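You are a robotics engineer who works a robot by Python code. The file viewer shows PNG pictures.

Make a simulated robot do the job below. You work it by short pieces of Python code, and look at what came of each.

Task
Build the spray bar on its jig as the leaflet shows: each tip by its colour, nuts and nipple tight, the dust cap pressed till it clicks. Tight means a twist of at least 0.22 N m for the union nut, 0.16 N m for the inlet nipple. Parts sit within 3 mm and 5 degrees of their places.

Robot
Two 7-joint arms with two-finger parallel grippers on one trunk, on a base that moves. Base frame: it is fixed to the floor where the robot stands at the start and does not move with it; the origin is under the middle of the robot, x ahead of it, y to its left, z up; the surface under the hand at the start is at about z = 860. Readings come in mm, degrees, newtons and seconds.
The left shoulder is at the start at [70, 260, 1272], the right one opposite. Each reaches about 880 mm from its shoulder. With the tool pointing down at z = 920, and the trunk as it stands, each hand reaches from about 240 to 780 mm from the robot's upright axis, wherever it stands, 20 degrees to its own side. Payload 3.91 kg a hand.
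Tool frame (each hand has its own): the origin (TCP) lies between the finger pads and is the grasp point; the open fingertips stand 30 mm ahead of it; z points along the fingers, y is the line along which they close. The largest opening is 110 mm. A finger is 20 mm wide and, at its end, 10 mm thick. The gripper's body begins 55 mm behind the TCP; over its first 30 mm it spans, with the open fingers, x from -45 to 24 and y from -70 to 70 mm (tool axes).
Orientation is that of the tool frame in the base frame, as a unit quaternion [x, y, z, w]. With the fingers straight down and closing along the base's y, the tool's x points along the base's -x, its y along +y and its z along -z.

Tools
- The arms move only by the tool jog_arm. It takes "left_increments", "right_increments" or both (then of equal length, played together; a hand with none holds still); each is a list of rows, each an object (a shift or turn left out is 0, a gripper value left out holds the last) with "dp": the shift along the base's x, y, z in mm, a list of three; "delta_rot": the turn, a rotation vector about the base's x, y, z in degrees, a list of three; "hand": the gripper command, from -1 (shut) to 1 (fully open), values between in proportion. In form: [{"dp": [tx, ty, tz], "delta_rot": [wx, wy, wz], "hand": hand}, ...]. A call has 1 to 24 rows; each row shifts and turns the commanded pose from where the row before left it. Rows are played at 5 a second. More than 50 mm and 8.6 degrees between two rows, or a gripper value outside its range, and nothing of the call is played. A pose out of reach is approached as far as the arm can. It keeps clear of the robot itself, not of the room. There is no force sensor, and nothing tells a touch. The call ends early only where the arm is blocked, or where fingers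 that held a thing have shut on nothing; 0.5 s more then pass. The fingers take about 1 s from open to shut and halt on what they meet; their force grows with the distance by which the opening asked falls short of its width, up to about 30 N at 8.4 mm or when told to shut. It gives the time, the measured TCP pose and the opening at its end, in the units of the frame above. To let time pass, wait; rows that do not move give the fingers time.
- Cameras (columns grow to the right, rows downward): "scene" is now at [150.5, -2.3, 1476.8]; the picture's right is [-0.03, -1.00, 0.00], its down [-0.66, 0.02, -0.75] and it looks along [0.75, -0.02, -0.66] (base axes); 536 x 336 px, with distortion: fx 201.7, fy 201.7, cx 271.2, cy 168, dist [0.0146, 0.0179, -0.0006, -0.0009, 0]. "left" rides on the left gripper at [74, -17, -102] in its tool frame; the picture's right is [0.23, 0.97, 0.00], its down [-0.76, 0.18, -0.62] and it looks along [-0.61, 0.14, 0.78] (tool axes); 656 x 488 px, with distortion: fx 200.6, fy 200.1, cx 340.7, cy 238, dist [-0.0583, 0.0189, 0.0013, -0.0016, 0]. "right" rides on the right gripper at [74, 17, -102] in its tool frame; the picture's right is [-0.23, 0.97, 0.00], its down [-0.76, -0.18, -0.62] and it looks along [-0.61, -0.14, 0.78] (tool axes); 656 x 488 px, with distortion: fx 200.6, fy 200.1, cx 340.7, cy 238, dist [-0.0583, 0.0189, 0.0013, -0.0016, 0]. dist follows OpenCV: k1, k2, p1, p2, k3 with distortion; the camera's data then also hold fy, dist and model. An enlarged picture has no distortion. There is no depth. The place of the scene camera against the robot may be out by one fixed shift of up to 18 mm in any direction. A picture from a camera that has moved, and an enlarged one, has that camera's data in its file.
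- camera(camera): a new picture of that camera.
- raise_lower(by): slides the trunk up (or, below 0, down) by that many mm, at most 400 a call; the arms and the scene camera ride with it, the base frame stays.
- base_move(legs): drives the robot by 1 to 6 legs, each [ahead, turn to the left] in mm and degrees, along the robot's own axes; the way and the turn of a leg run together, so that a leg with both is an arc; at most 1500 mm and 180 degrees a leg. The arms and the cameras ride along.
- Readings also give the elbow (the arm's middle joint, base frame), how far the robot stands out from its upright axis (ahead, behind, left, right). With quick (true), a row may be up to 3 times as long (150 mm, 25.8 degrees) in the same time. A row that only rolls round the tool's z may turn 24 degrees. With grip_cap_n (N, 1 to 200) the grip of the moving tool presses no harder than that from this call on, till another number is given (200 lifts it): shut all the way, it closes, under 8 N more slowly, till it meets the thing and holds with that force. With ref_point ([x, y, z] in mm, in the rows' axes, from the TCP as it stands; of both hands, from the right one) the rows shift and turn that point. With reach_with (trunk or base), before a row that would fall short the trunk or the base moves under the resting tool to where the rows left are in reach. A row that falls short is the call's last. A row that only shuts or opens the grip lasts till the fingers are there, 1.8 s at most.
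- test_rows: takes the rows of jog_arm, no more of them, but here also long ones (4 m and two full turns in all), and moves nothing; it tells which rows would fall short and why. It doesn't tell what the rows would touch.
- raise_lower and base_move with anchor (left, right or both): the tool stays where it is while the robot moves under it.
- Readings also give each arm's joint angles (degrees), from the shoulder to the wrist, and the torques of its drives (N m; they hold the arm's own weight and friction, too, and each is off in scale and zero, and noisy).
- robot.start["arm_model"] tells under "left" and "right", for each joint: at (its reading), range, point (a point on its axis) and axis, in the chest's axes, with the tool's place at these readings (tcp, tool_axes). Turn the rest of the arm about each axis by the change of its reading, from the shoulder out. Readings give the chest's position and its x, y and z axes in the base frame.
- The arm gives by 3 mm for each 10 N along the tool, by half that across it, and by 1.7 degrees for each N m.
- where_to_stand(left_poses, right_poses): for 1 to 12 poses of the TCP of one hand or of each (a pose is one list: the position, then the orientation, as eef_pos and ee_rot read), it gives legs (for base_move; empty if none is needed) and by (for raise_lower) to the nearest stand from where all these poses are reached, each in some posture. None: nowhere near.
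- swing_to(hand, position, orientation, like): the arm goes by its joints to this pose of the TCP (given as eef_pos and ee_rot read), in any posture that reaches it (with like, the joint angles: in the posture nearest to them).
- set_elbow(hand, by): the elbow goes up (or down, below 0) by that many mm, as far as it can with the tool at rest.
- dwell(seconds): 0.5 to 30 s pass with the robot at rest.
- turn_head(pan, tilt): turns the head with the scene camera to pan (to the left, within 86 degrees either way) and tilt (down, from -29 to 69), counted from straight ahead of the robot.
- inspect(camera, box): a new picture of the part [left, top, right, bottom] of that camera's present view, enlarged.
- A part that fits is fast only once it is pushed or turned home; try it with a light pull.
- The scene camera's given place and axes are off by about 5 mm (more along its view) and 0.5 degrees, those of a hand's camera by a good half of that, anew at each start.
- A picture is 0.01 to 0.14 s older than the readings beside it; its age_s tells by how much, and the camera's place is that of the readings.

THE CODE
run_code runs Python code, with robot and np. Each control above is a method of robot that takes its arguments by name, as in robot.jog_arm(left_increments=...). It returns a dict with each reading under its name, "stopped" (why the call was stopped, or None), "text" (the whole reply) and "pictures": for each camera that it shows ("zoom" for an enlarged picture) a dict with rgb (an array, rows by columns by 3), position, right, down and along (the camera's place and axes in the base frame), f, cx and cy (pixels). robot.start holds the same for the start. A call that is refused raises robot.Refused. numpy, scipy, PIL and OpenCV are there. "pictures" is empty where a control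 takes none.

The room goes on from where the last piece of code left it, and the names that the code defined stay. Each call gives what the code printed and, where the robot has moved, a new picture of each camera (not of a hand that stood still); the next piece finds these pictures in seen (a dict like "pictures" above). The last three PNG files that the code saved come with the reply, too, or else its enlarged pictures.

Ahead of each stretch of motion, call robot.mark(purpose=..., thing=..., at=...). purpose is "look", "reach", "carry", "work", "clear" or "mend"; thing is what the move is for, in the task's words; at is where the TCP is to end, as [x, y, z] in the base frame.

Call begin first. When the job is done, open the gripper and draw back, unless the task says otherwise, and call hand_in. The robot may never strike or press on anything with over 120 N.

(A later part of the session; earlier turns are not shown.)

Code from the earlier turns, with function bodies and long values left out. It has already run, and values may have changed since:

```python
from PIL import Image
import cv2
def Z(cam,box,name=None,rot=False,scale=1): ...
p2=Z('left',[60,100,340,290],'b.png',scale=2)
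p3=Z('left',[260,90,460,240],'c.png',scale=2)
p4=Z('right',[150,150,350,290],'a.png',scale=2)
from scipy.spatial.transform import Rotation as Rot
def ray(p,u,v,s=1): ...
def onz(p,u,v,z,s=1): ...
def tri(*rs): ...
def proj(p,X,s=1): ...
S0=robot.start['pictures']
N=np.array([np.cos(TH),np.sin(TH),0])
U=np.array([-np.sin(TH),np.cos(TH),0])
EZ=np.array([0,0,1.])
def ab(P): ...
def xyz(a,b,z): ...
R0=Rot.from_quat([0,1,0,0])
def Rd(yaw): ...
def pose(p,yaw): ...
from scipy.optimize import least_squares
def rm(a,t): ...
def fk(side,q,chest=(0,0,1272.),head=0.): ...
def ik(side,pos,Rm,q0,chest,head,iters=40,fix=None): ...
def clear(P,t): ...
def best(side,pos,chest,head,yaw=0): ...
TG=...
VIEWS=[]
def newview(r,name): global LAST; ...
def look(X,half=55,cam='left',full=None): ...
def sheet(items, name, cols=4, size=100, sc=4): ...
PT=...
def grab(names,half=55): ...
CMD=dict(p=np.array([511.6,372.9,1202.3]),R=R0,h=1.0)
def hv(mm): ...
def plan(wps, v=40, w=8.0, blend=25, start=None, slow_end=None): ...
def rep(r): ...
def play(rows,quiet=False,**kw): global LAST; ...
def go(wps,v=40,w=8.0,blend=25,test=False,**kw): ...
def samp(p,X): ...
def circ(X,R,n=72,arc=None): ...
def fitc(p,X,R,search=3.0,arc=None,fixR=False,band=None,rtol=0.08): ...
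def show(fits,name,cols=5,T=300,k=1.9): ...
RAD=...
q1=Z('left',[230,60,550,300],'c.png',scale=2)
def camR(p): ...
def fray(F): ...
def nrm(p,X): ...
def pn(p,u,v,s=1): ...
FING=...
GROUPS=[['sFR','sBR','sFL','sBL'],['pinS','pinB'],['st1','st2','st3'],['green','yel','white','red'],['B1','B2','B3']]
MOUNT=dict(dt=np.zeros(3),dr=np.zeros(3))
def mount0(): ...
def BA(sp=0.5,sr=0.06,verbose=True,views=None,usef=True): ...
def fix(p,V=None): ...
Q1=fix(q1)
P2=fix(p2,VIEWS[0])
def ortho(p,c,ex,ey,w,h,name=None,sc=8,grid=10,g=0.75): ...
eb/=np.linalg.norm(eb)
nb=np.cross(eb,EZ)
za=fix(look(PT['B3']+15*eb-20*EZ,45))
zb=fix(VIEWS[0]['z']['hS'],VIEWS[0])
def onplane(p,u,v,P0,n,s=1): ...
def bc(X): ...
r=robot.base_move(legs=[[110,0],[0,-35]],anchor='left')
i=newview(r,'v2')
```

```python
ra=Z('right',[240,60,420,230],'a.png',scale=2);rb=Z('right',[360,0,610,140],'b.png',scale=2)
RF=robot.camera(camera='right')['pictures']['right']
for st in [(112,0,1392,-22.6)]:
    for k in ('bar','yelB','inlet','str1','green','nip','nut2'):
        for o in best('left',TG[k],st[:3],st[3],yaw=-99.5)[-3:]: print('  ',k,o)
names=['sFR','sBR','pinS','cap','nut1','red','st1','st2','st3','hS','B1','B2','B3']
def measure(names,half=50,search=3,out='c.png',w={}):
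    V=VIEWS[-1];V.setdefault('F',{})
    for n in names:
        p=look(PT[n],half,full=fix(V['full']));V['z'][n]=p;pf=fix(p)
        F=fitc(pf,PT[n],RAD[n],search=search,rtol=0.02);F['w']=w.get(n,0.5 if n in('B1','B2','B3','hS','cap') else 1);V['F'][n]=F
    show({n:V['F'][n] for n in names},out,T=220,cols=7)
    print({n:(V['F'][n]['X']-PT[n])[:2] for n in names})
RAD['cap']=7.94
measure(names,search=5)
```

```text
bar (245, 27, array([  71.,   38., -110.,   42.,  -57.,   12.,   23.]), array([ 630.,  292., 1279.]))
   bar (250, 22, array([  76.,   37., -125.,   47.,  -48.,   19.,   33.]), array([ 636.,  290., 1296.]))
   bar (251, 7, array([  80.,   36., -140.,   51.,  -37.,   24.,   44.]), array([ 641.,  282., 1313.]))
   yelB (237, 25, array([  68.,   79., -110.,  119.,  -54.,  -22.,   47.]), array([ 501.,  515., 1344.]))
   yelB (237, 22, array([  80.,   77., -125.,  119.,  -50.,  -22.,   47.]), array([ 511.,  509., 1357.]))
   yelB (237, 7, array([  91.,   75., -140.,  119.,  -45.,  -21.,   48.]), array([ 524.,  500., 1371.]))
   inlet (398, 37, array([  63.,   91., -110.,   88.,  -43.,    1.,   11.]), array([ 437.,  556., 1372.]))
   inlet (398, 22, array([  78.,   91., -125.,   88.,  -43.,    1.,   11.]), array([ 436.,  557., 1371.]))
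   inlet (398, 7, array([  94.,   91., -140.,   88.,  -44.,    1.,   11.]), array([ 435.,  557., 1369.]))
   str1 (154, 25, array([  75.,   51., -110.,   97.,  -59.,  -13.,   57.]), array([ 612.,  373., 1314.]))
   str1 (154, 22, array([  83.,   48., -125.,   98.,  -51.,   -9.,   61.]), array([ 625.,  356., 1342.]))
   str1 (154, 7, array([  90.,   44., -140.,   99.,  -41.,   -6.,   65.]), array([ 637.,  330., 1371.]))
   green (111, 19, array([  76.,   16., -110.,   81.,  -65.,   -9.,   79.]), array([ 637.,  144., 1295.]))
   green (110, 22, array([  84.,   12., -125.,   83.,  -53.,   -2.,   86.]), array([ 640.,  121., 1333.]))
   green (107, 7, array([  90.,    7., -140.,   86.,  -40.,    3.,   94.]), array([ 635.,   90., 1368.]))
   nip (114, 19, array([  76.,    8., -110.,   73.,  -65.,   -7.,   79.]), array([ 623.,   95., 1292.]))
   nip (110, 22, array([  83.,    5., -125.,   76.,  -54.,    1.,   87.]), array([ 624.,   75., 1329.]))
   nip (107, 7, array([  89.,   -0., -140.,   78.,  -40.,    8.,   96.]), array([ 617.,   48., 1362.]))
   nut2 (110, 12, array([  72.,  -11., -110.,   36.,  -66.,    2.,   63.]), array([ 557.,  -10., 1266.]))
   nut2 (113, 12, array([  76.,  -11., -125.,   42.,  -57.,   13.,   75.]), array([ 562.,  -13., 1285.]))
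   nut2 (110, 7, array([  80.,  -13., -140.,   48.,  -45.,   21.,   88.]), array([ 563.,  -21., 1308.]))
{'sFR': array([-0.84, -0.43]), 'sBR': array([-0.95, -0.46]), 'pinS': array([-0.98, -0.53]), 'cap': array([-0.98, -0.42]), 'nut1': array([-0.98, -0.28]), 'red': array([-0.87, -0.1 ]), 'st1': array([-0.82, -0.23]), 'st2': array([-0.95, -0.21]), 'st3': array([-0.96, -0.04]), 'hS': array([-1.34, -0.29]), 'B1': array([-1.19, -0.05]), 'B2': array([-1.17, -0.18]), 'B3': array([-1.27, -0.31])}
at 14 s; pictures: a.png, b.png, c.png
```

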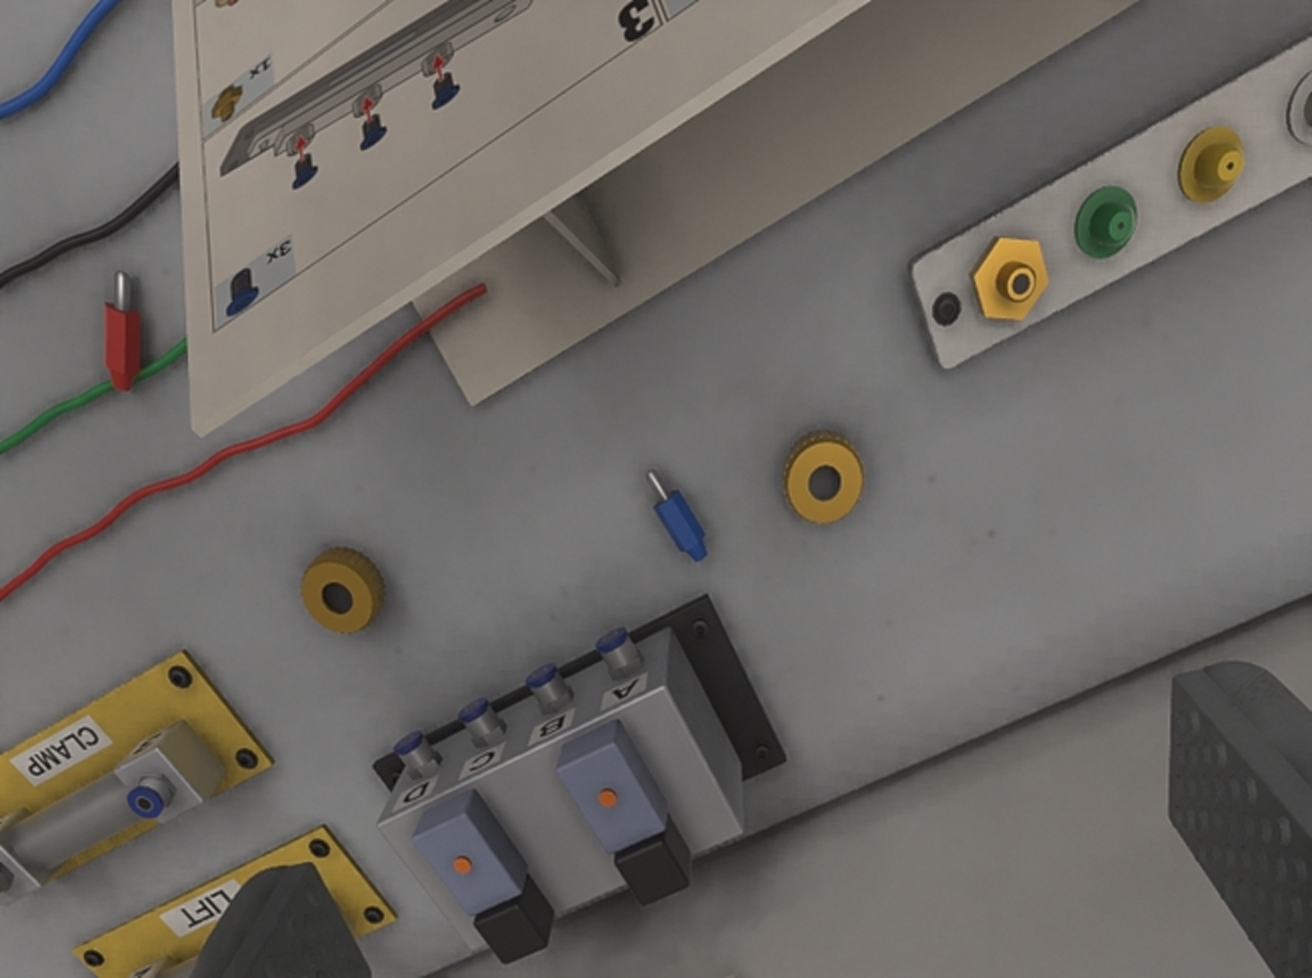

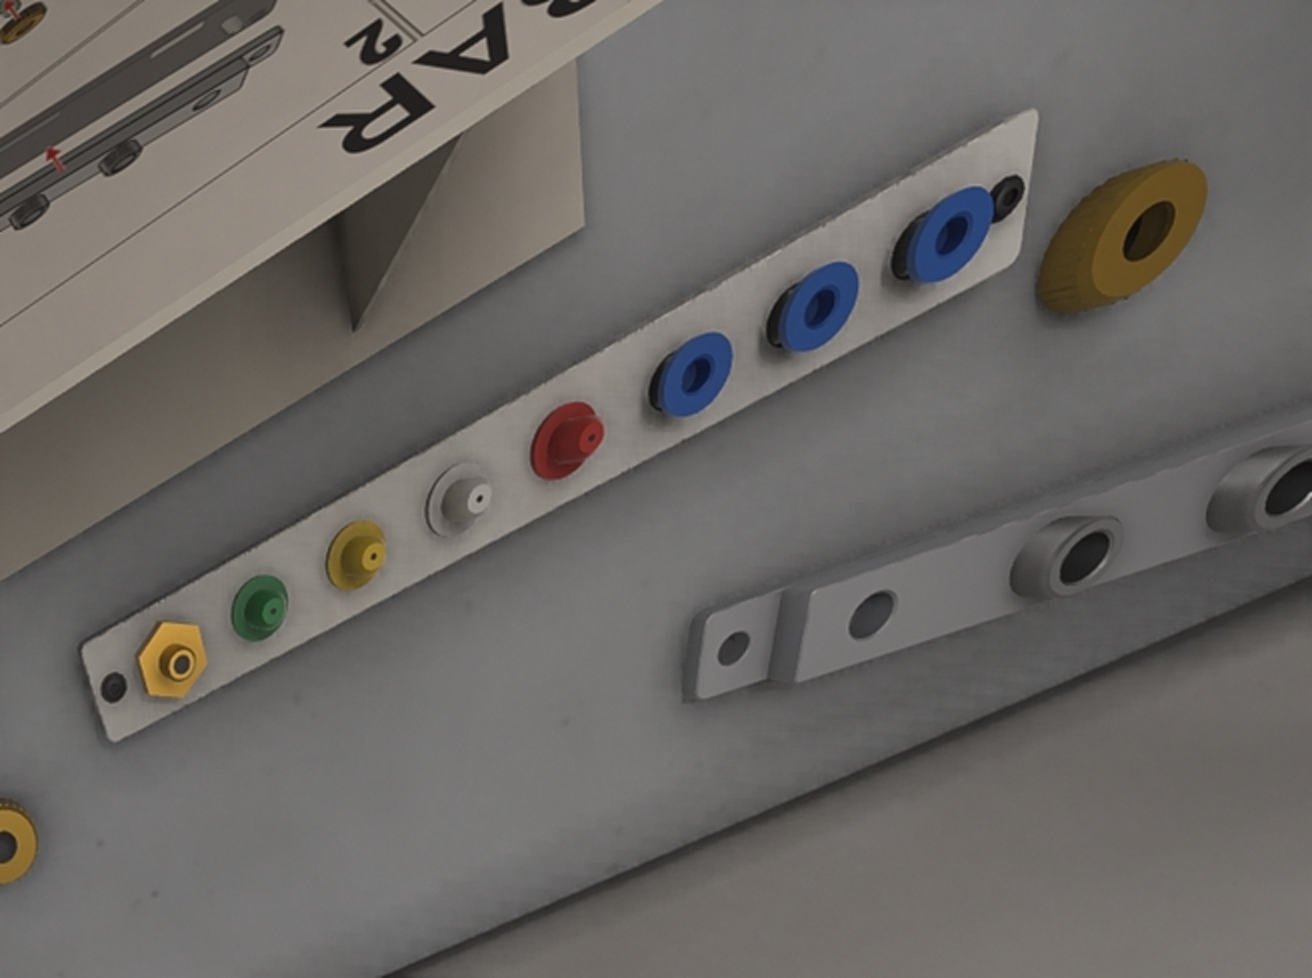

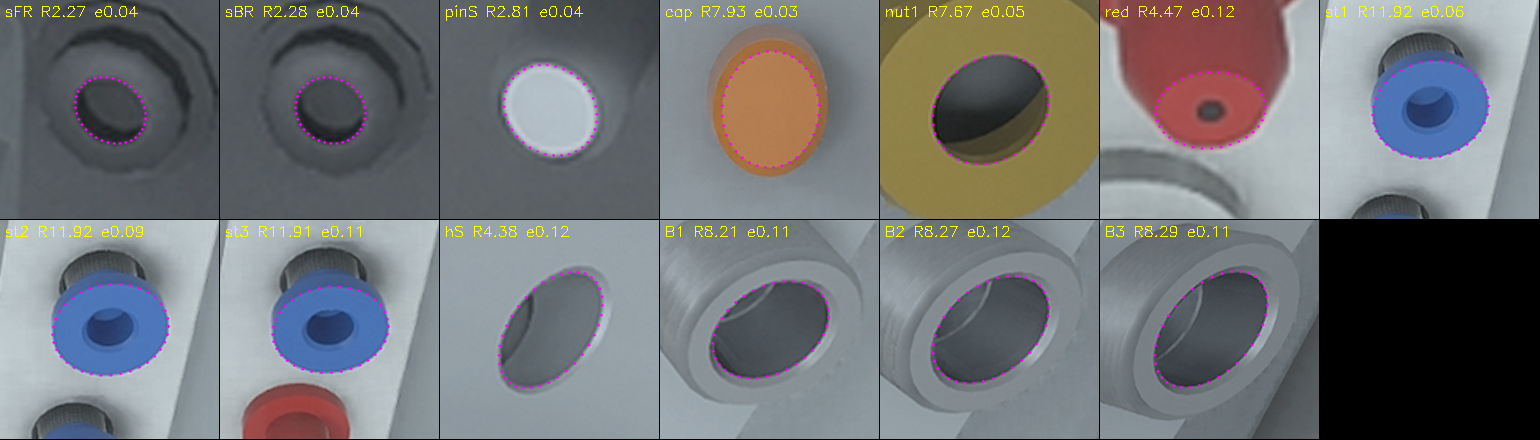

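```python
VIEWS[2]['stand']=0;MOUNT['so']=np.zeros((1,3))
def pnp(fits,prior=(3,0.3),pts=None,verbose=True):
    # fits: name->fit (all from one camera pose); returns corrected (Rc,tc)
    pts=pts or PT
    p=list(fits.values())[0]['p'];R=camR(p);t=np.array(p['position'],float)
    O=np.array([nrm(F['p'],F['X']) for F in fits.values()]);X=np.array([pts[n] for n in fits]);w=np.array([F.get('w',1) for F in fits.values()])
    def f(x):
        Rc=Rot.from_rotvec(np.radians(x[3:])).as_matrix()@R;c=(X-t-x[:3])@Rc
        return np.r_[((c[:,:2]/c[:,2:]-O)*w[:,None]/np.hypot(0.0003,0.1/c[:,2:])).ravel(),x[:3]/prior[0],x[3:]/prior[1]]
    s=least_squares(f,np.zeros(6),loss='soft_l1',f_scale=2)
    if verbose: print('pnp',s.x,dict(zip(fits,np.linalg.norm(s.fun[:-6].reshape(-1,2),axis=1).round(1).tolist())))
    return Rot.from_rotvec(np.radians(s.x[3:])).as_matrix()@R,t+s.x[:3]
def setpose(p,Rc,tc): q=dict(p);q.update(position=tc,right=Rc[:,0],down=Rc[:,1],along=Rc[:,2]);return q
ini=dict(nut1=(1148,231),st1=(951,234),st2=(819,307),st3=(696,374),red=(591,438),white=(479,498),yel=(373,556),green=(272,610),B1=(1085,558))
FR={}
for n,(u,v) in ini.items():
    X=onz(rb,u,v,PT[n][2],2);FR[n]=fitc(look(X,50,'right',RF),X,RAD[n],search=1.5,rtol=0.02)
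RcR,tcR=pnp(FR,(5,0.5))
RA=setpose(ra,RcR,tcR);RB=setpose(rb,RcR,tcR)
for n,p,u,v,z,R in (('nut2',RA,824,481,883,7.67),('nut3',RA,338,598,883,7.67),('nip',RA,1021,285,914,3.57),('inl',RB,872,614,892,8.5),('hB',RB,733,648,872,6.3)):
    X=onz(p,u,v,z,2);FR[n]=fitc(setpose(look(X,50,'right',RF),RcR,tcR),X,R,search=1.5);print(n,FR[n]['X'],ab(FR[n]['X']),bc(FR[n]['X']))
show(FR,'c.png',T=220,cols=7)
F=VIEWS[0]['F']['nip'];u,v=proj(F['p'],F['X'])[0]
X,e=tri(fray(FR['nip']),ray(fix(F['p'],VIEWS[0]),u,v));print('nip',X,e,ab(X));PT['nip']=X
for n in ('nut2','nut3','inl','hB'): PT[n]=FR[n]['X'];RAD[n]=FR[n]['R']
print('leaflet TR',tri(ray(RA,200,437,2),ray(S0['right'],82,214)),'fins',ab(onz(RA,619,284,862,2)),ab(onz(RB,355,330,862,2)))
print('leaflet edge',[ab(onz(RA,u,v,1135,2)) for u,v in ((200,437),(870,0))],ab(onz(RB,660,0,1135,2)),[ab(onz(P2,u,v,1135,2)) for u,v in ((0,322),(330,0))])
print('valve top corner',tri(ray(RA,666,686,2),ray(p4,573,588,2)),'button',tri(ray(RA,608,797,2),ray(p4,452,699,2)),tri(ray(RA,462,865,2),ray(p4,236,708,2)),'D',tri(ray(RA,410,745,2),ray(p4,244,497,2)),'plug',onz(RA,690,545,868,2),onz(RA,653,473,866,2))
ortho(FR['nip']['p'],[PT['nip'][0],PT['nip'][1],893],-U,N,60,60,'a.png',sc=12,grid=5);
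```

```text
pnp [ 0.04 -2.15 -6.23 -0.25 -0.53 -0.01] {'nut1': 0.1, 'st1': 0.4, 'st2': 0.8, 'st3': 1.0, 'red': 1.0, 'white': 1.2, 'yel': 0.5, 'green': 0.4, 'B1': 0.5}
nut2 [ 662.83 -204.05  883.  ] [687.41 -91.85 883.  ] [-587.39  -24.69  883.  ]
nut3 [ 566.38 -425.93  883.  ] [ 628.91 -326.61  883.  ] [-828.16  -48.46  883.  ]
nip [ 639.63 -100.95  914.  ] [647.52   6.01 914.  ] [-496.37  -78.38  914.  ]
inl [804.38 153.6  892.  ] [767.99 284.25 892.  ] [-203.57    0.38  892.  ]
hB [791.52 113.09 872.  ] [762.   242.18 872.  ] [-246.07    0.56  872.  ]
nip [ 640.84 -100.16  908.23] [0.01, 0.01] [648.58   6.98 908.23]
leaflet TR (array([ 501.93, -311.53, 1126.52]), [2.27, 2.27]) fins [ 579.54 -141.22  862.  ] [578.77 109.38 862.  ]
leaflet edge [array([ 548.62, -219.32, 1135.  ]), array([ 548.23,  -44.57, 1135.  ])] [ 547.67   76.22 1135.  ] [array([ 511.44,  229.94, 1135.  ]), array([ 435.89,  294.44, 1135.  ])]
valve top corner (array([ 676.08, -305.09,  947.02]), [1.32, 1.32]) button (array([ 692.63, -349.54,  978.86]), [1.15, 1.15]) (array([ 679.03, -428.93,  978.83]), [1.66, 1.66]) D (array([ 635.82, -445.92,  899.02]), [3.1, 3.1]) plug [ 651.3  -273.29  868.  ] [ 615.49 -268.45  866.  ]
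at 14 s; pictures: c.png, a.png
```

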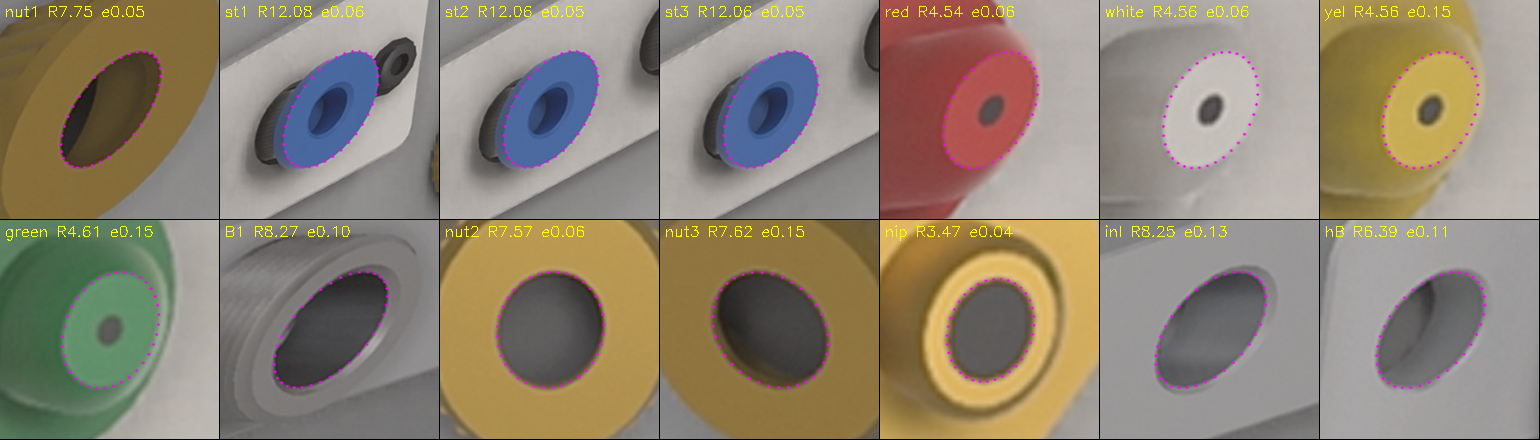

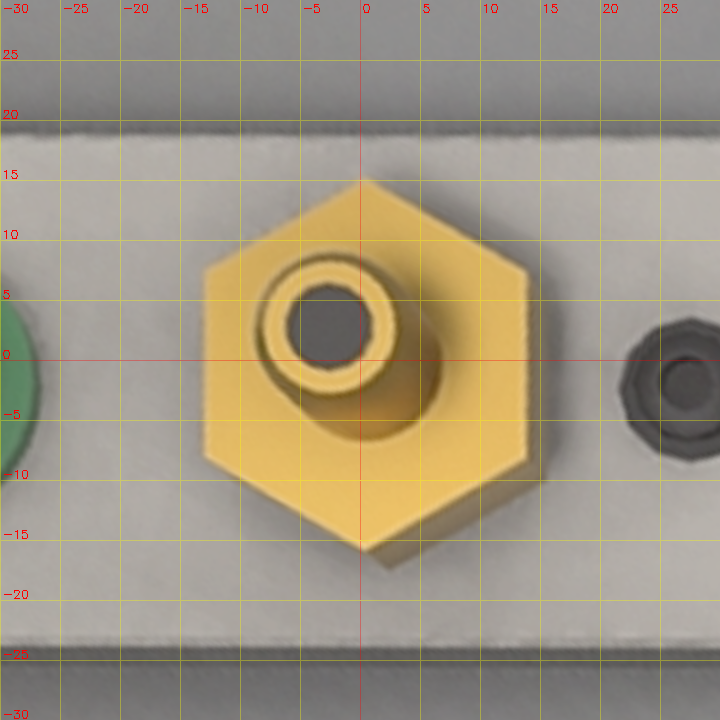

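```python
def sync(r):
    CMD['p']=np.array(r['left_eef_pos'],float);CMD['R']=Rot.from_quat(r['left_ee_rot'])
def toolpose(V=None):
    V=V or VIEWS[-1];p=fix(V['full'],V);Rt=camR(p)@MOUNT['R'].T
    return p['position']-Rt@MOUNT['t'],Rot.from_matrix(Rt)
def yawof(R): return (R*R0.inv()).as_euler('ZYX',degrees=True)
GB=PT['B3']-104*eb;GB[2]=0
robot.mark(purpose='reach',thing='spray bar',at=[GB[0],GB[1],897])
r=robot.base_move(legs=[[0,-12]]);sync(r);rep(r)
p=robot.camera(camera='left')['pictures']['left'];CMD['R']=Rot.from_matrix(camR(p)@mount0()[1].T)
r=go([(GB-12*N+[0,0,965],-107.86,56)])
newview(r,'barhover')
print(toolpose()[0],yawof(toolpose()[1]))
```

```text
t 15.5 stop None pos [ 701.   223.4 1129. ] err [0. 0. 0.] rerr [0. 0. 0.] open 89.9
   q [128.6, 79.1, -135.2, 119.5, -80.4, 2.4, 41.9] tq [13.6, -6.99, 7.28, -1.49, 0.03, -0.06, -0.04] elb [594.1, 430.8, 1437.0] chest [112.8, 2.1, 1392.5]
t 17.6 stop None pos [821.4 250.2 965.3] err [-1.31 -0.27  0.3 ] rerr [-0.09 -0.07  0.04] open 54.8
   q [86.8, 65.6, -124.1, 76.0, -53.5, 7.0, 29.9] tq [20.14, 2.05, 6.16, -1.94, 0.06, -0.16, -0.03] elb [650.9, 347.0, 1366.3] chest [112.5, 1.5, 1391.7]
[822.28 249.64 966.68] [-107.76   -0.06    0.18]
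at 18 s; pictures: scene, right, left
```

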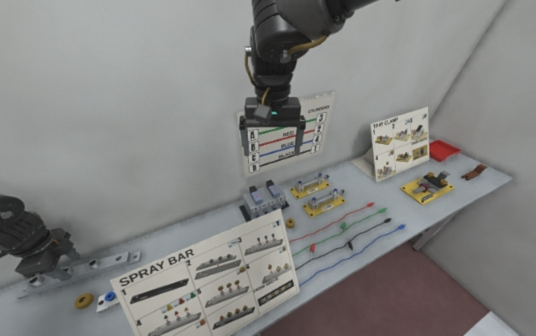

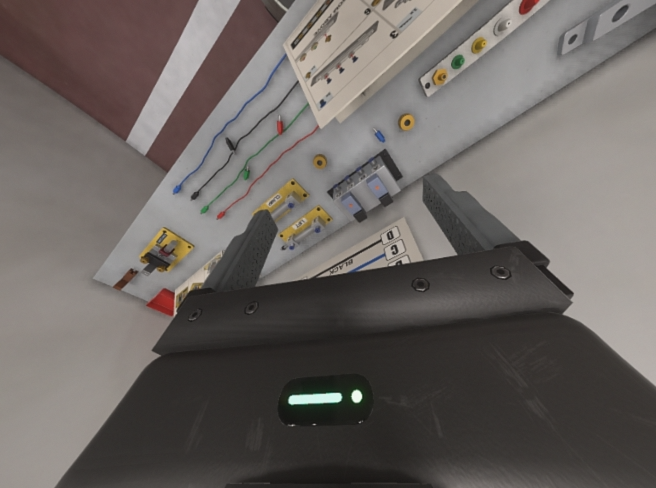

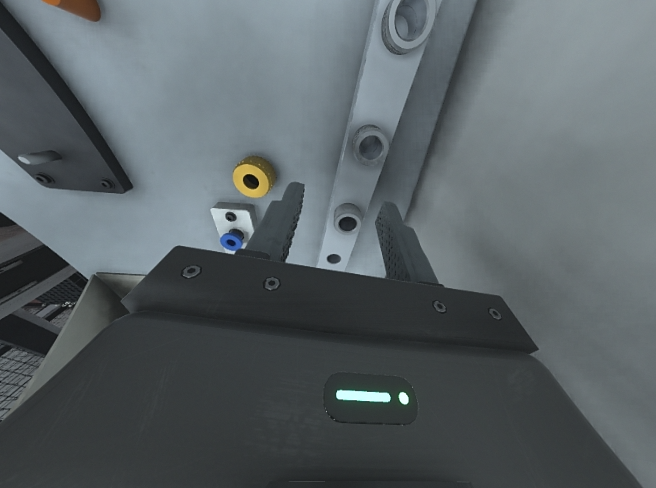

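```python
robot.mark(purpose='look',thing='spray bar and jig',at=list(CMD['p']))
r=robot.turn_head(pan=68,tilt=48)
measure(['B1','B2','B3','inl','nut1','st1','sBR','sFR','pinS'],half=50,search=3)
V=VIEWS[-1]
Image.fromarray(np.hstack([V['z']['B2']['rgb'],V['z']['B1']['rgb']])).save('a.png')
Image.fromarray(np.hstack([V['z']['nut1']['rgb'],V['z']['st1']['rgb']])).save('b.png')
```

```text
{'B1': array([ 1.23, -1.03]), 'B2': array([ 1.27, -1.21]), 'B3': array([ 1.22, -1.28]), 'inl': array([ 0.8 , -1.61]), 'nut1': array([ 1.02, -1.07]), 'st1': array([ 0.97, -1.11]), 'sBR': array([ 1.11, -1.22]), 'sFR': array([ 1.25, -1.2 ]), 'pinS': array([ 0.94, -1.25])}
at 19 s; pictures: scene, c.png, a.png, b.png
```

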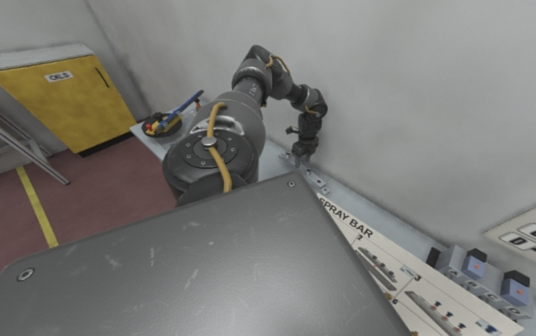

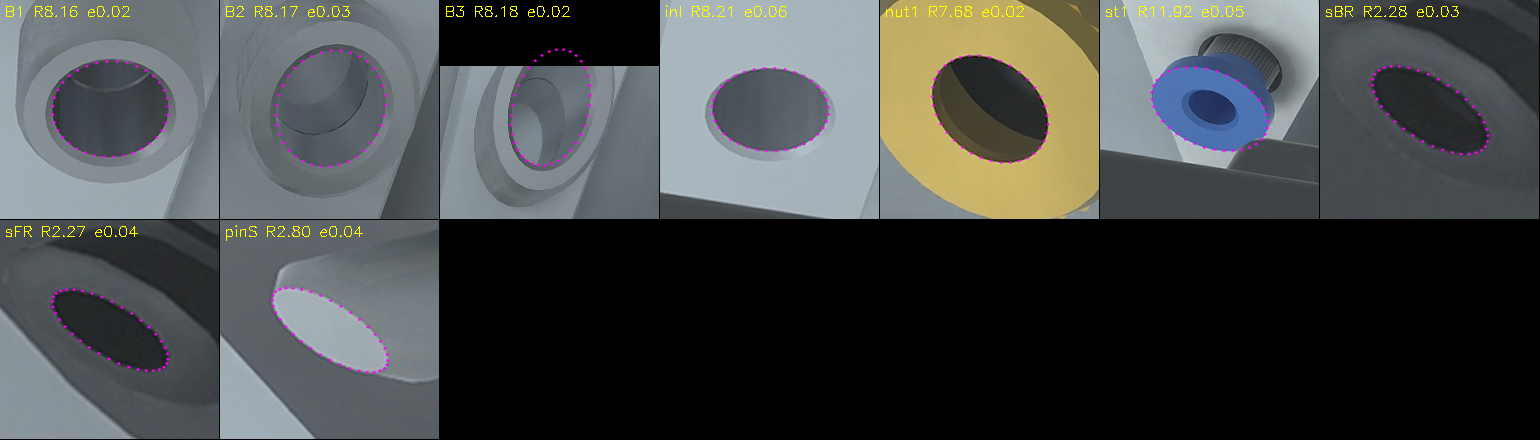

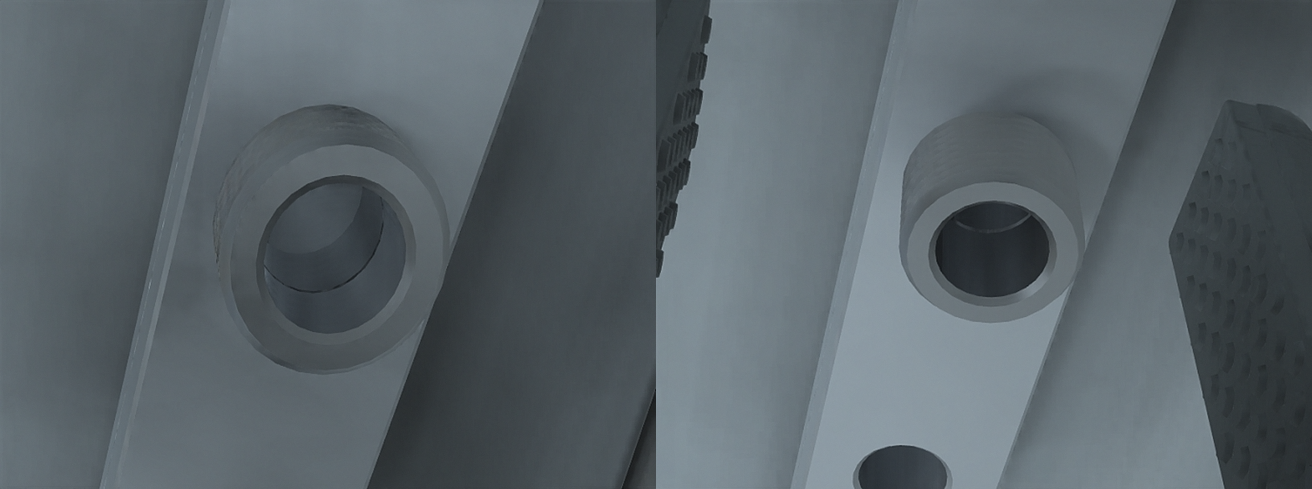

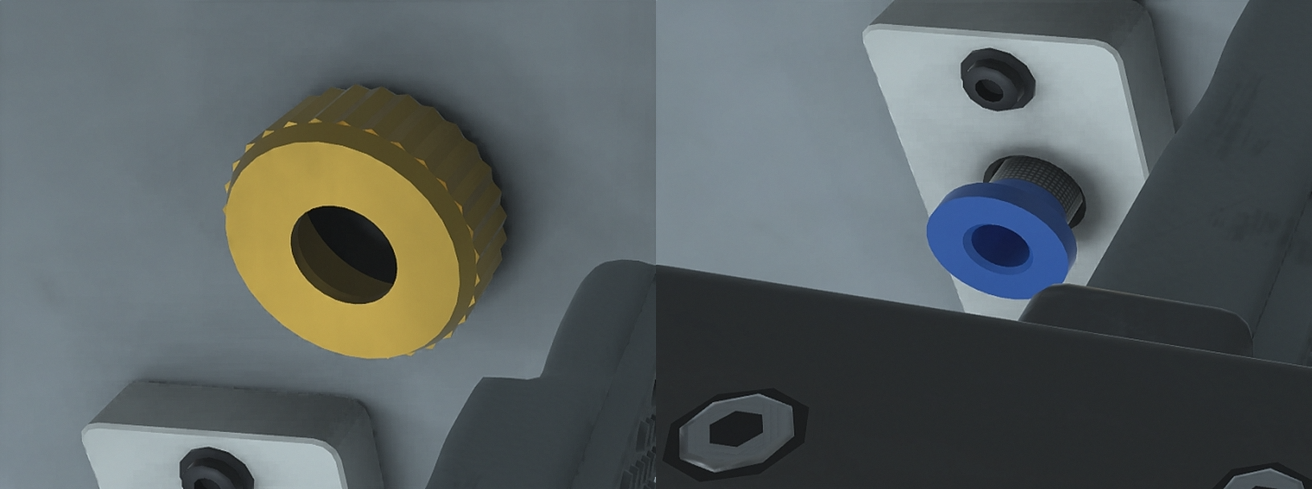

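```python
import inspect as _i
def prior_pos(V):
    t0,Rm0=mount0();Rt=camR(V['full'])@Rm0.T
    return 0.5*(V['full']['position']+V['pos']+Rt@t0)
def BA(sp=0.55,sr=0.08,verbose=True,views=None):
    t0,Rm0=mount0()
    VS=[V for V in (views or VIEWS) if V.get('F')]
    names=sorted({n for V in VS for n in V['F']});ni={n:i for i,n in enumerate(names)}
    obs=[(i,ni[n],nrm(F['p'],F['X']),F.get('w',1)) for i,V in enumerate(VS) for n,F in V['F'].items()]
    oi=np.array([o[0] for o in obs]);oj=np.array([o[1] for o in obs]);ox=np.array([o[2] for o in obs]);ow=np.array([o[3] for o in obs])
    Rg=np.array([Rot.from_matrix([camR(V['full']),Rot.from_quat(V['quat']).as_matrix()@Rm0]).mean([0.6,0.4]).as_matrix() for V in VS]);tg=np.array([prior_pos(V) for V in VS])
    nv=len(VS);P0=np.array([PT[n] for n in names])
    def un(x): return x[:3],x[3:6],x[6:9],x[9:9+6*nv].reshape(nv,6),x[9+6*nv:].reshape(-1,3)
    def cams(x):
        dt,dr,ff,vv,P=un(x)
        Rv=Rot.from_rotvec(np.radians(vv[:,3:])).as_matrix()@Rg
        return Rv@Rot.from_rotvec(np.radians(dr)).as_matrix(),tg+vv[:,:3]+Rv@dt
    def f(x):
        dt,dr,ff,vv,P=un(x);Rc,tc=cams(x)
        c=np.einsum('nji,nj->ni',Rc[oi],P[oj]-tc[oi])
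        r=[((c[:,:2]/c[:,2:]-ox)*ow[:,None]/np.hypot(0.0003,0.05/c[:,2:])).ravel(),dt/[2,2,5],dr/0.3,(vv[:,:3]/sp).ravel(),(vv[:,3:]/sr).ravel(),((P-P0)/100).ravel()]
        for g in GROUPS:
            z=[P[ni[n],2] for n in g if n in ni]
            if len(z)>1: r.append((np.array(z)-np.mean(z))/0.1)
        Rm=Rm0@Rot.from_rotvec(np.radians(dr)).as_matrix();tm=t0+Rm0@dt
        for X,o in FING:
            X=np.array(X,float);X=X+ff*np.sign(X);c=Rm.T@(X-tm);r.append((c[:2]/c[2]-o)/0.002)
        r.append(ff/0.7)
        return np.concatenate(r)
    x0=np.r_[MOUNT['dt'],MOUNT['dr'],np.zeros(3),np.concatenate([V.get('vv',np.zeros(6)) for V in VS]),P0.ravel()]
    s=least_squares(f,x0,loss='soft_l1',f_scale=2.,max_nfev=40)
    dt,dr,ff,vv,P=un(s.x);sd=np.sqrt(np.diag(np.linalg.inv(s.jac.T@s.jac)))
    MOUNT.update(dt=dt,dr=dr,R=Rm0@Rot.from_rotvec(np.radians(dr)).as_matrix(),t=t0+Rm0@dt)
    Rc,tc=cams(s.x)
    for i,V in enumerate(VS): V['Rc']=Rc[i];V['tc']=tc[i];V['vv']=vv[i].copy()
    for n in names: PT[n]=P[ni[n]].copy()
    print('dt',dt,sd[:3],'dr',dr,sd[3:6],'ff',ff,'mount',MOUNT['t'],'cost',round(s.cost,1),'n',len(obs))
    e=np.linalg.norm(s.fun[:2*len(obs)].reshape(-1,2),axis=1)
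    print('bad',[(VS[o[0]]['name'],names[o[1]],round(float(x),1)) for o,x in zip(obs,e) if x>3])
    sP=un(sd)[4]
    if verbose is True:
        for i,V in enumerate(VS): print(' ',V['name'],vv[i])
    for n in names:
        rr=[F['R']*np.linalg.norm(PT[n]-V['tc'])/np.linalg.norm(F['X']-F['p']['position']) for V in VS for m,F in V['F'].items() if m==n]
        if verbose is True or (verbose and n in verbose): print(' ',n,PT[n],'sd',sP[ni[n]],'ab',ab(PT[n])[:2],'R',np.array(rr[-6:]))
V=VIEWS[-1]
for n in ('B1','B2','B3'): V['F'][n]['w']=1;RAD[n]=8.18
for W in VIEWS[:-1]:
    for n in ('B1','B2','B3'):
        if n in W['F']: W['F'][n]['w']=0.3
Finl=V['F'].pop('inl')
BA()
tp,tR=toolpose();print(tp,yawof(tR),CMD['p'],yawof(CMD['R']))
eb=PT['B3']-PT['B1'];eb[2]=0;print(np.linalg.norm(eb));eb/=np.linalg.norm(eb);nb=np.cross(eb,EZ);print(np.degrees(np.arctan2(eb[1],eb[0]))-90,bc(PT['hS']),np.linalg.norm(PT['pinB']-PT['pinS']))
pb=fix(V['z']['B2']);ortho(pb,[PT['B2'][0],PT['B2'][1],892],nb,eb,60,70,'a.png',sc=12,grid=5);
```

```text
dt [-0.41  0.86  6.75] [0.3  0.51 1.3 ] dr [-0.09 -0.16  0.05] [0.08 0.1  0.11] ff [-0.18  0.57 -0.02] mount [ 69.01 -16.6  -97.76] cost 4.9 n 52
bad []
  start [-0.1   0.02 -0.08  0.    0.01 -0.01]
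  v1 [-0.36 -0.24 -0.16  0.03  0.03 -0.01]
  v2 [ 0.47  0.1   0.22 -0.04 -0.04  0.03]
  barhover [-0.    0.11  0.02  0.    0.01 -0.02]
  B1 [824.22 213.8  908.42] sd [0.56 0.8  1.35] ab [777.63 346.9 ] R [8.18 8.26 8.25 8.2 ]
  B2 [845.79 280.29 908.41] sd [0.56 0.78 1.36] ab [787.93 416.04] R [8.2  8.34 8.32 8.22]
  B3 [867.35 346.71 908.41] sd [0.61 0.82 1.35] ab [798.23 485.11] R [8.33 8.34 8.23]
  cap [657.74 379.03 881.23] sd [0.45 0.58 1.56] ab [586.16 482.39] R [8.32 7.96 7.95]
  green [647.37 -60.22 899.41] sd [0.94 1.11 1.41] ab [648.44  47.45] R [4.49]
  hS [879.06 382.86 871.02] sd [1.45 0.88 2.53] ab [803.82 522.7 ] R [4.3 4.4 4.4]
  nip [ 639.75 -100.16  907.68] sd [31.2  72.09 61.91] ab [647.51   6.81] R [3.63]
  nut1 [734.49 252.67 881.46] sd [0.45 0.62 1.31] ab [682.72 370.43] R [7.66 7.69 7.69 7.69]
  pinB [604.53 572.98 891.26] sd [0.87 0.99 1.27] ab [501.67 664.9 ] R [4.23]
  pinS [556.19 291.53 891.26] sd [0.46 0.53 1.26] ab [500.45 379.33] R [2.84 2.81 2.82 2.81]
  red [668.64  63.62 899.41] sd [0.68 0.8  1.4 ] ab [648.97 173.11] R [4.47 4.49 4.49]
  sBL [636.27 592.88 875.25] sd [0.93 1.07 1.28] ab [529.69 689.76] R [2.3]
  sBR [579.45 262.23 875.27] sd [0.45 0.54 1.28] ab [528.23 354.27] R [2.33 2.29 2.28 2.29]
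  sFL [581.18 602.37 875.25] sd [0.92 1.08 1.28] ab [473.79 690.03] R [2.29]
  sFR [524.35 271.72 875.24] sd [0.51 0.56 1.28] ab [472.32 354.54] R [2.32 2.25 2.28 2.28]
  st1 [690.09 187.45 891.39] sd [0.48 0.61 1.32] ab [649.69 298.78] R [11.95 11.95 11.94]
  st2 [682.95 146.17 891.37] sd [0.54 0.66 1.32] ab [649.46 256.88] R [11.93 11.95 11.95]
  st3 [675.89 104.83 891.37] sd [0.61 0.71 1.33] ab [649.32 214.94] R [11.95 11.95 11.94]
  white [661.82  22.24 899.41] sd [0.78 0.91 1.41] ab [649.07 131.17] R [4.53]
  yel [654.45 -18.95 899.41] sd [0.86 1.   1.41] ab [648.6   89.32] R [4.44]
[821.62 250.13 965.73] [-107.83   -0.05    0.13] [822.71 250.47 965.  ] [-107.86    0.      0.  ]
139.73081729933762
-17.978219555294558 [ 38.    -0.02 871.02] 285.5726843157091
at 19 s; pictures: a.png
```

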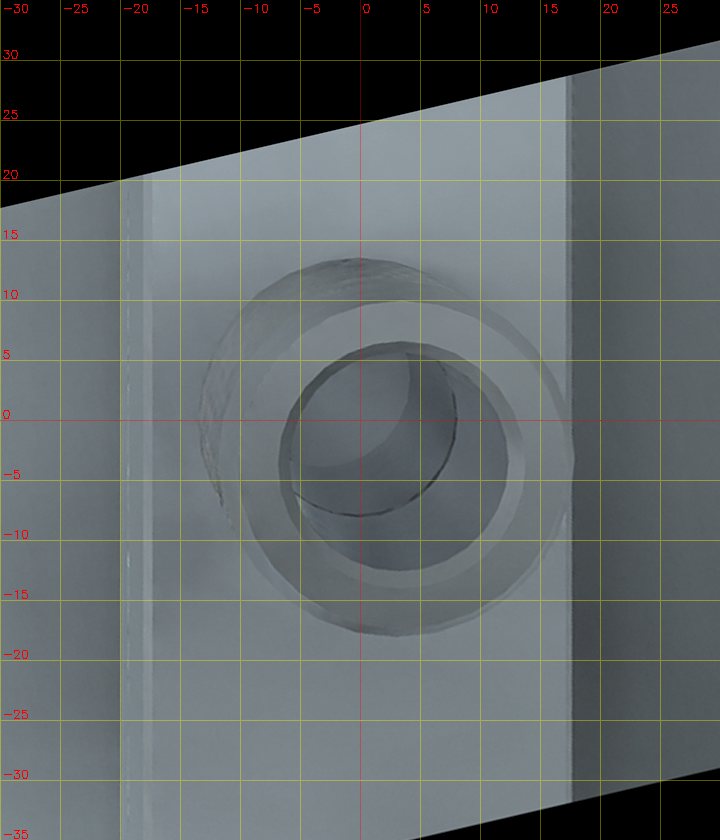

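```python
def resync(V=None):
    tp,tR=toolpose(V);CMD['p']=tp.copy();CMD['R']=tR
resync()
GB=(PT['B1']+PT['B2'])/2*[1,1,0];YB=-107.98
robot.mark(purpose='reach',thing='spray bar',at=[GB[0],GB[1],897])
r=go([(GB+[0,0,935],YB),(GB+[0,0,897],YB)],v=22,blend=10)
newview(r,'bargrasp')
measure(['B2','nut1','sBR','sFR','pinS'],half=60,search=3)
```

```text
t 20.9 stop None pos [836.  245.1 898.1] err [ 0.99 -1.95  1.1 ] rerr [-0.   -0.    0.16] open 54.8
   q [74.9, 57.9, -123.1, 62.5, -44.7, 11.8, 28.7] tq [22.52, 4.65, 4.75, -2.34, 0.04, -0.15, -0.01] elb [664.0, 307.0, 1319.0] chest [112.8, 1.1, 1391.8]
{'B2': array([1.05, 0.36]), 'nut1': array([1.57, 0.59]), 'sBR': array([-1.11,  0.3 ]), 'sFR': array([ 1.53, -2.17]), 'pinS': array([-3.04, -3.2 ])}
at 21 s; pictures: scene, left, c.png
```

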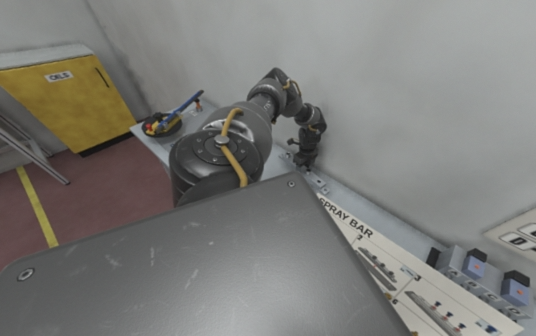

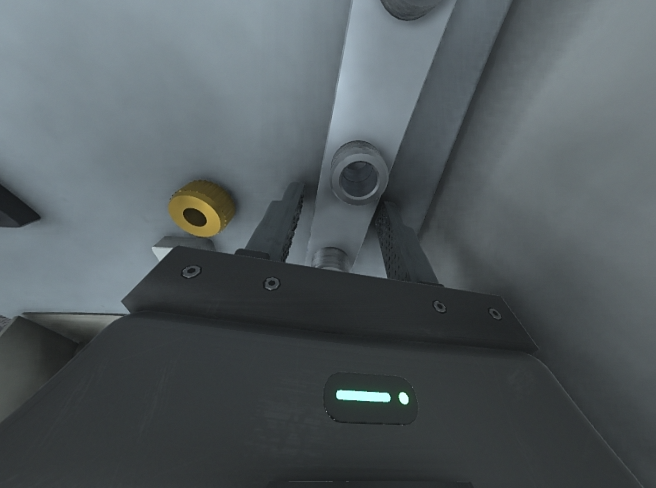

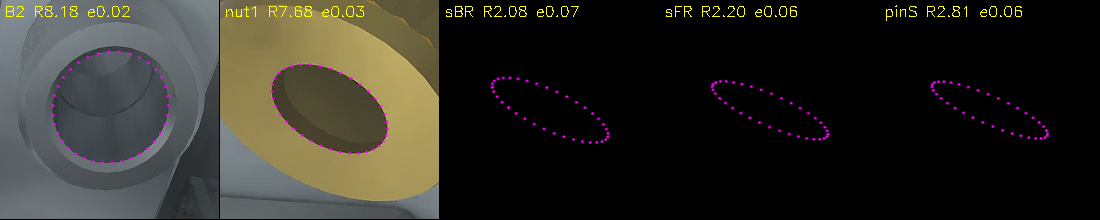

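```python
V=VIEWS[-1]
for n in ('sBR','sFR','pinS'): V['F'].pop(n)
BA(verbose=False);tp,tR=toolpose();print('true-cmd',tp-CMD['p'],yawof(tR))
def toolpic(p):
    # picture posed in the hand frame H: TCP origin, z up, x = -tool x, y = tool y
    M=R0.as_matrix();return setpose(p,M@MOUNT['R'],M@MOUNT['t'])
def tlook(X,half=55): return toolpic(look(X,half,full=toolpic(VIEWS[-1]['full'])))
def fitline(p,A,B,nrmv,band=1.5,n=40,sign=None):
    A=np.array(A,float);B=np.array(B,float);nrmv=np.array(nrmv,float)
    s=np.linspace(0,1,n);o=np.linspace(-band,band,int(band*40)+1);px=(((A+B)/2-p['position'])@p['along'])/p['f']
    Q=A+s[:,None,None]*(B-A)+o[None,:,None]*nrmv
    d=samp(p,Q+0.7*px*nrmv)-samp(p,Q-0.7*px*nrmv);g=np.linalg.norm(d,axis=-1) if sign is None else sign*d.sum(-1)
    y=o[g.argmax(1)]
    r=least_squares(lambda x:x[0]*(1-s)+x[1]*s-y,[np.median(y)]*2,loss='cauchy',f_scale=0.5*px)
    return r.x,float(np.median(np.abs(r.fun)))
def barinhand():
    p=tlook([-35,0,11.4],55);F=fitc(p,[-35,0,11.4],8.2,search=2,rtol=0.02)
    X=p['position']+(F['X']-p['position'])*8.2/F['R']
    p2_=tlook([-60,0,-6],110)
    print('B2',F['X'],F['R'],'by size',X,'edges',fitline(p2_,[-50,-17.8,-6],[-90,-17.8,-6],[0,1,0]),fitline(p2_,[-50,17.5,-6],[-90,17.5,-6],[0,1,0]))
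    return F,p2_
F0,e0=barinhand()
def grip(cap=200,o=0):
    return play([dict(hand=hv(o))],grip_cap_n=cap)
r=grip()
F1,e1=barinhand()
JC=(PT['pinS']+PT['pinB'])/2*[1,1,0]
robot.mark(purpose='carry',thing='spray bar',at=[JC[0],JC[1],907])
r=go([(GB+[0,0,925]-4*N,),(GB+[0,0,965]-30*N,)],v=25,blend=15)
newview(r,'barlift');F2,e2=barinhand()
Image.fromarray(np.hstack([e0['rgb'],e2['rgb']])).save('a.png')
```

```text
dt [-0.52  1.16  6.48] [0.28 0.51 1.29] dr [-0.08 -0.15  0.05] [0.08 0.09 0.11] ff [-0.17  0.65  0.  ] mount [ 69.17 -16.69 -97.94] cost 5.7 n 54
bad []
true-cmd [ 0.7  -1.35  0.61] [-107.84   -0.05    0.03]
B2 [-36.15  -0.7   11.4 ] 8.189417672397774 by size [-36.11  -0.68  11.29] edges (array([-0.11, -0.04]), 0.01967496153890813) (array([-0.82, -0.71]), 0.01833231913060429)
t 22.1 stop None pos [835.9 245.  897.8] err [ 0.89 -2.05  0.8 ] rerr [0.28 0.2  0.16] open 35.7
   q [74.8, 57.7, -123.1, 62.3, -45.0, 11.8, 28.7] tq [24.7, 5.24, 4.77, -2.9, -0.03, -0.44, 0.0] elb [663.6, 304.9, 1316.7] chest [112.7, 1.2, 1391.7]
B2 [-36.34  -0.07  11.4 ] 8.207639075870746 by size [-36.37  -0.09  11.48] edges (array([0.52, 0.61]), 0.019442545351043394) (array([-0.13, -0.09]), 0.01582314348237615)
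t 24.3 stop None pos [807.1 248.8 965.6] err [ 1.68 -3.2   0.6 ] rerr [0.21 0.29 0.16] open 35.7
   q [85.5, 67.7, -120.9, 80.3, -55.5, 3.9, 30.9] tq [24.27, 3.05, 8.05, -2.03, -0.12, -0.12, -0.01] elb [648.0, 361.2, 1361.6] chest [113.1, 1.4, 1392.3]
B2 [-36.33  -0.07  11.4 ] 8.206257169616649 by size [-36.35  -0.08  11.47] edges (array([0.53, 0.58]), 0.02436228827400433) (array([-0.15, -0.09]), 0.01627413513212131)
at 24 s; pictures: scene, left, a.png
```

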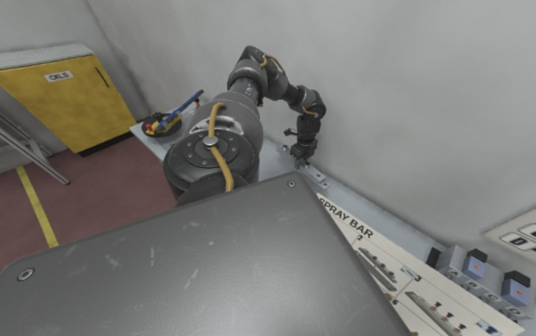

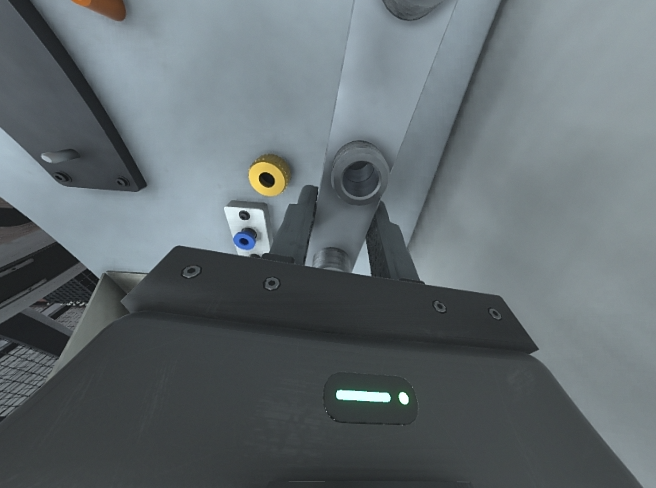

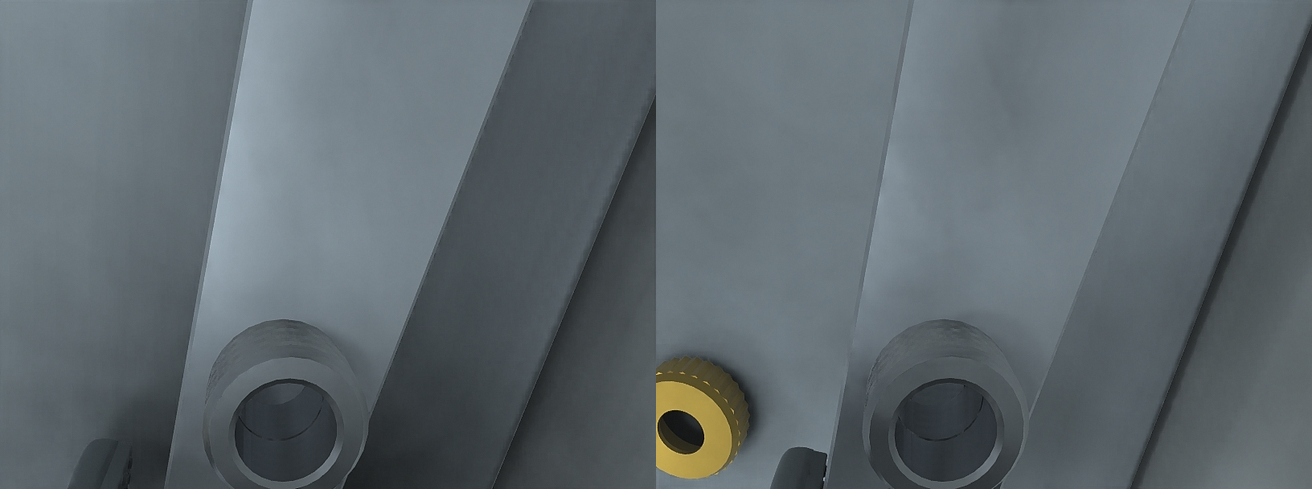

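```python
measure(['nut1','st1','sBR','sFR','pinS'],search=3)
BA(verbose=False);tp,tR=toolpose();print('true-cmd',tp-CMD['p'],yawof(tR));resync()
ej=PT['pinB']-PT['pinS'];ej[2]=0;ej/=np.linalg.norm(ej);YJ=np.degrees(np.arctan2(ej[1],ej[0]))-360;print(YJ)
wp=[(xyz(660,430,1000),-150),(JC+[0,0,1025],YJ)]
go(wp,test=True)
r=go(wp,w=8.4)
newview(r,'barjig')
```

```text
{'nut1': array([-1.73, -1.06]), 'st1': array([-2.01, -1.59]), 'sBR': array([-3.07, -1.35]), 'sFR': array([-3.54, -1.42]), 'pinS': array([-3.49, -1.2 ])}
dt [-0.31  1.05  6.67] [0.28 0.51 1.28] dr [-0.08 -0.17  0.09] [0.08 0.09 0.11] ff [-0.17  0.63 -0.  ] mount [ 69.12 -16.67 -97.88] cost 7.6 n 59
bad []
true-cmd [ 1.11 -2.71  0.54] [-107.83    0.15   -0.29]
-279.76836600287675
24 every row is in reach
t 29.2 stop None pos [ 579.7  433.2 1025.1] err [-0.79  0.93  0.1 ] rerr [-0.22  0.26  0.2 ] open 35.7
   q [87.3, 116.3, -112.8, 116.3, -66.8, -9.6, -157.4] tq [-3.23, 1.88, 8.91, -0.13, -0.01, 0.0, 0.03] elb [398.5, 545.9, 1387.2] chest [113.5, 0.9, 1392.1]
at 29 s; pictures: scene, left, c.png
```

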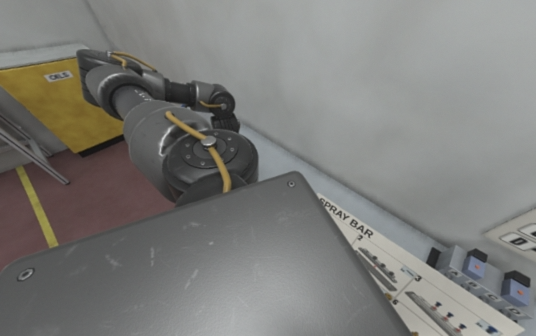

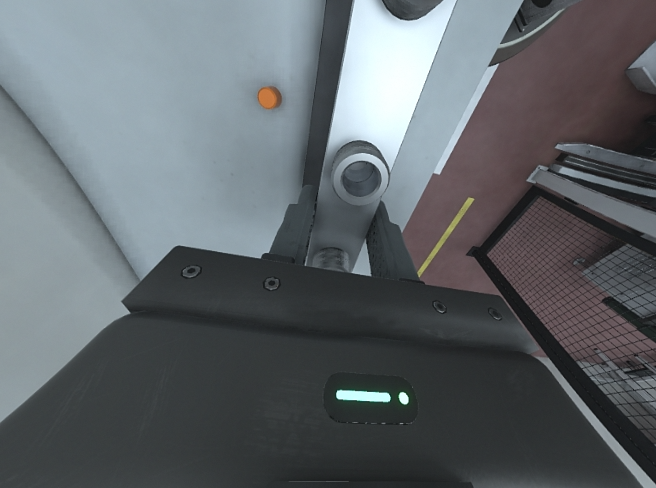

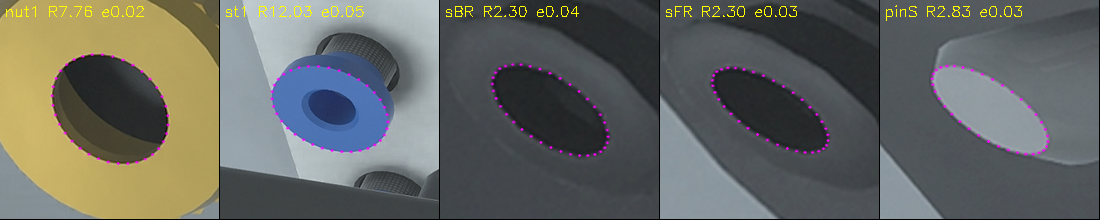

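```python
nj=np.cross(ej,EZ);JC=(PT['pinS']+PT['pinB'])/2*[1,1,0]
def J(s,t,z): return JC+s*ej+t*nj+z*EZ
def jc(X): X=np.array(X)-JC;return np.array([X@ej,X@nj,X[2]])
P3=fix(p3,VIEWS[0]);Q1=fix(q1,VIEWS[1])
for n in ('sFR','sBR','sFL','sBL','pinS','pinB','cap'): print(n,jc(PT[n]))
ss,tt=np.meshgrid(np.arange(-68,34,0.5),np.arange(-35.5,-18,0.5))
def patch(p,z,d=(0,0),ss=ss,tt=tt):
    g=samp(p,JC+(ss[...,None]+d[0])*ej+(tt[...,None]+d[1])*nj+z*EZ).mean(-1);g=g-g.mean();return g/np.sqrt((g**2).sum())
print([(z,round(float((patch(P3,z)*patch(Q1,z)).sum()),3)) for z in np.arange(866,874,0.5).tolist()])
a=ortho(P3,J(0,0,870),-ej,nj,370,100,sc=4);b=ortho(Q1,J(0,0,870),-ej,nj,370,100,sc=4)
Image.fromarray(np.vstack([a,b])).save('a.png')
F3,e3=barinhand()
measure(['cap'],search=5)
```

```text
sFR [-167.76  -28.03  875.34]
sBR [-167.78   27.9   875.38]
sFL [167.86 -27.99 875.36]
sBL [167.83  27.94 875.36]
pinS [-142.83    0.    891.38]
pinB [142.83   0.   891.38]
cap [-39.36  85.29 881.37]
[(866.0, 0.274), (866.5, 0.292), (867.0, 0.321), (867.5, 0.365), (868.0, 0.425), (868.5, 0.501), (869.0, 0.591), (869.5, 0.69), (870.0, 0.786), (870.5, 0.87), (871.0, 0.93), (871.5, 0.957), (872.0, 0.944), (872.5, 0.894), (873.0, 0.814), (873.5, 0.714)]
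B2 [-36.37  -0.09  11.4 ] 8.196837593225608 by size [-36.36  -0.09  11.37] edges (array([-0.22, -0.13]), 0.03270338823120844) (array([-0.18, -0.2 ]), 0.010499166868916832)
{'cap': array([-0.71,  0.04])}
at 29 s; pictures: a.png, c.png
```

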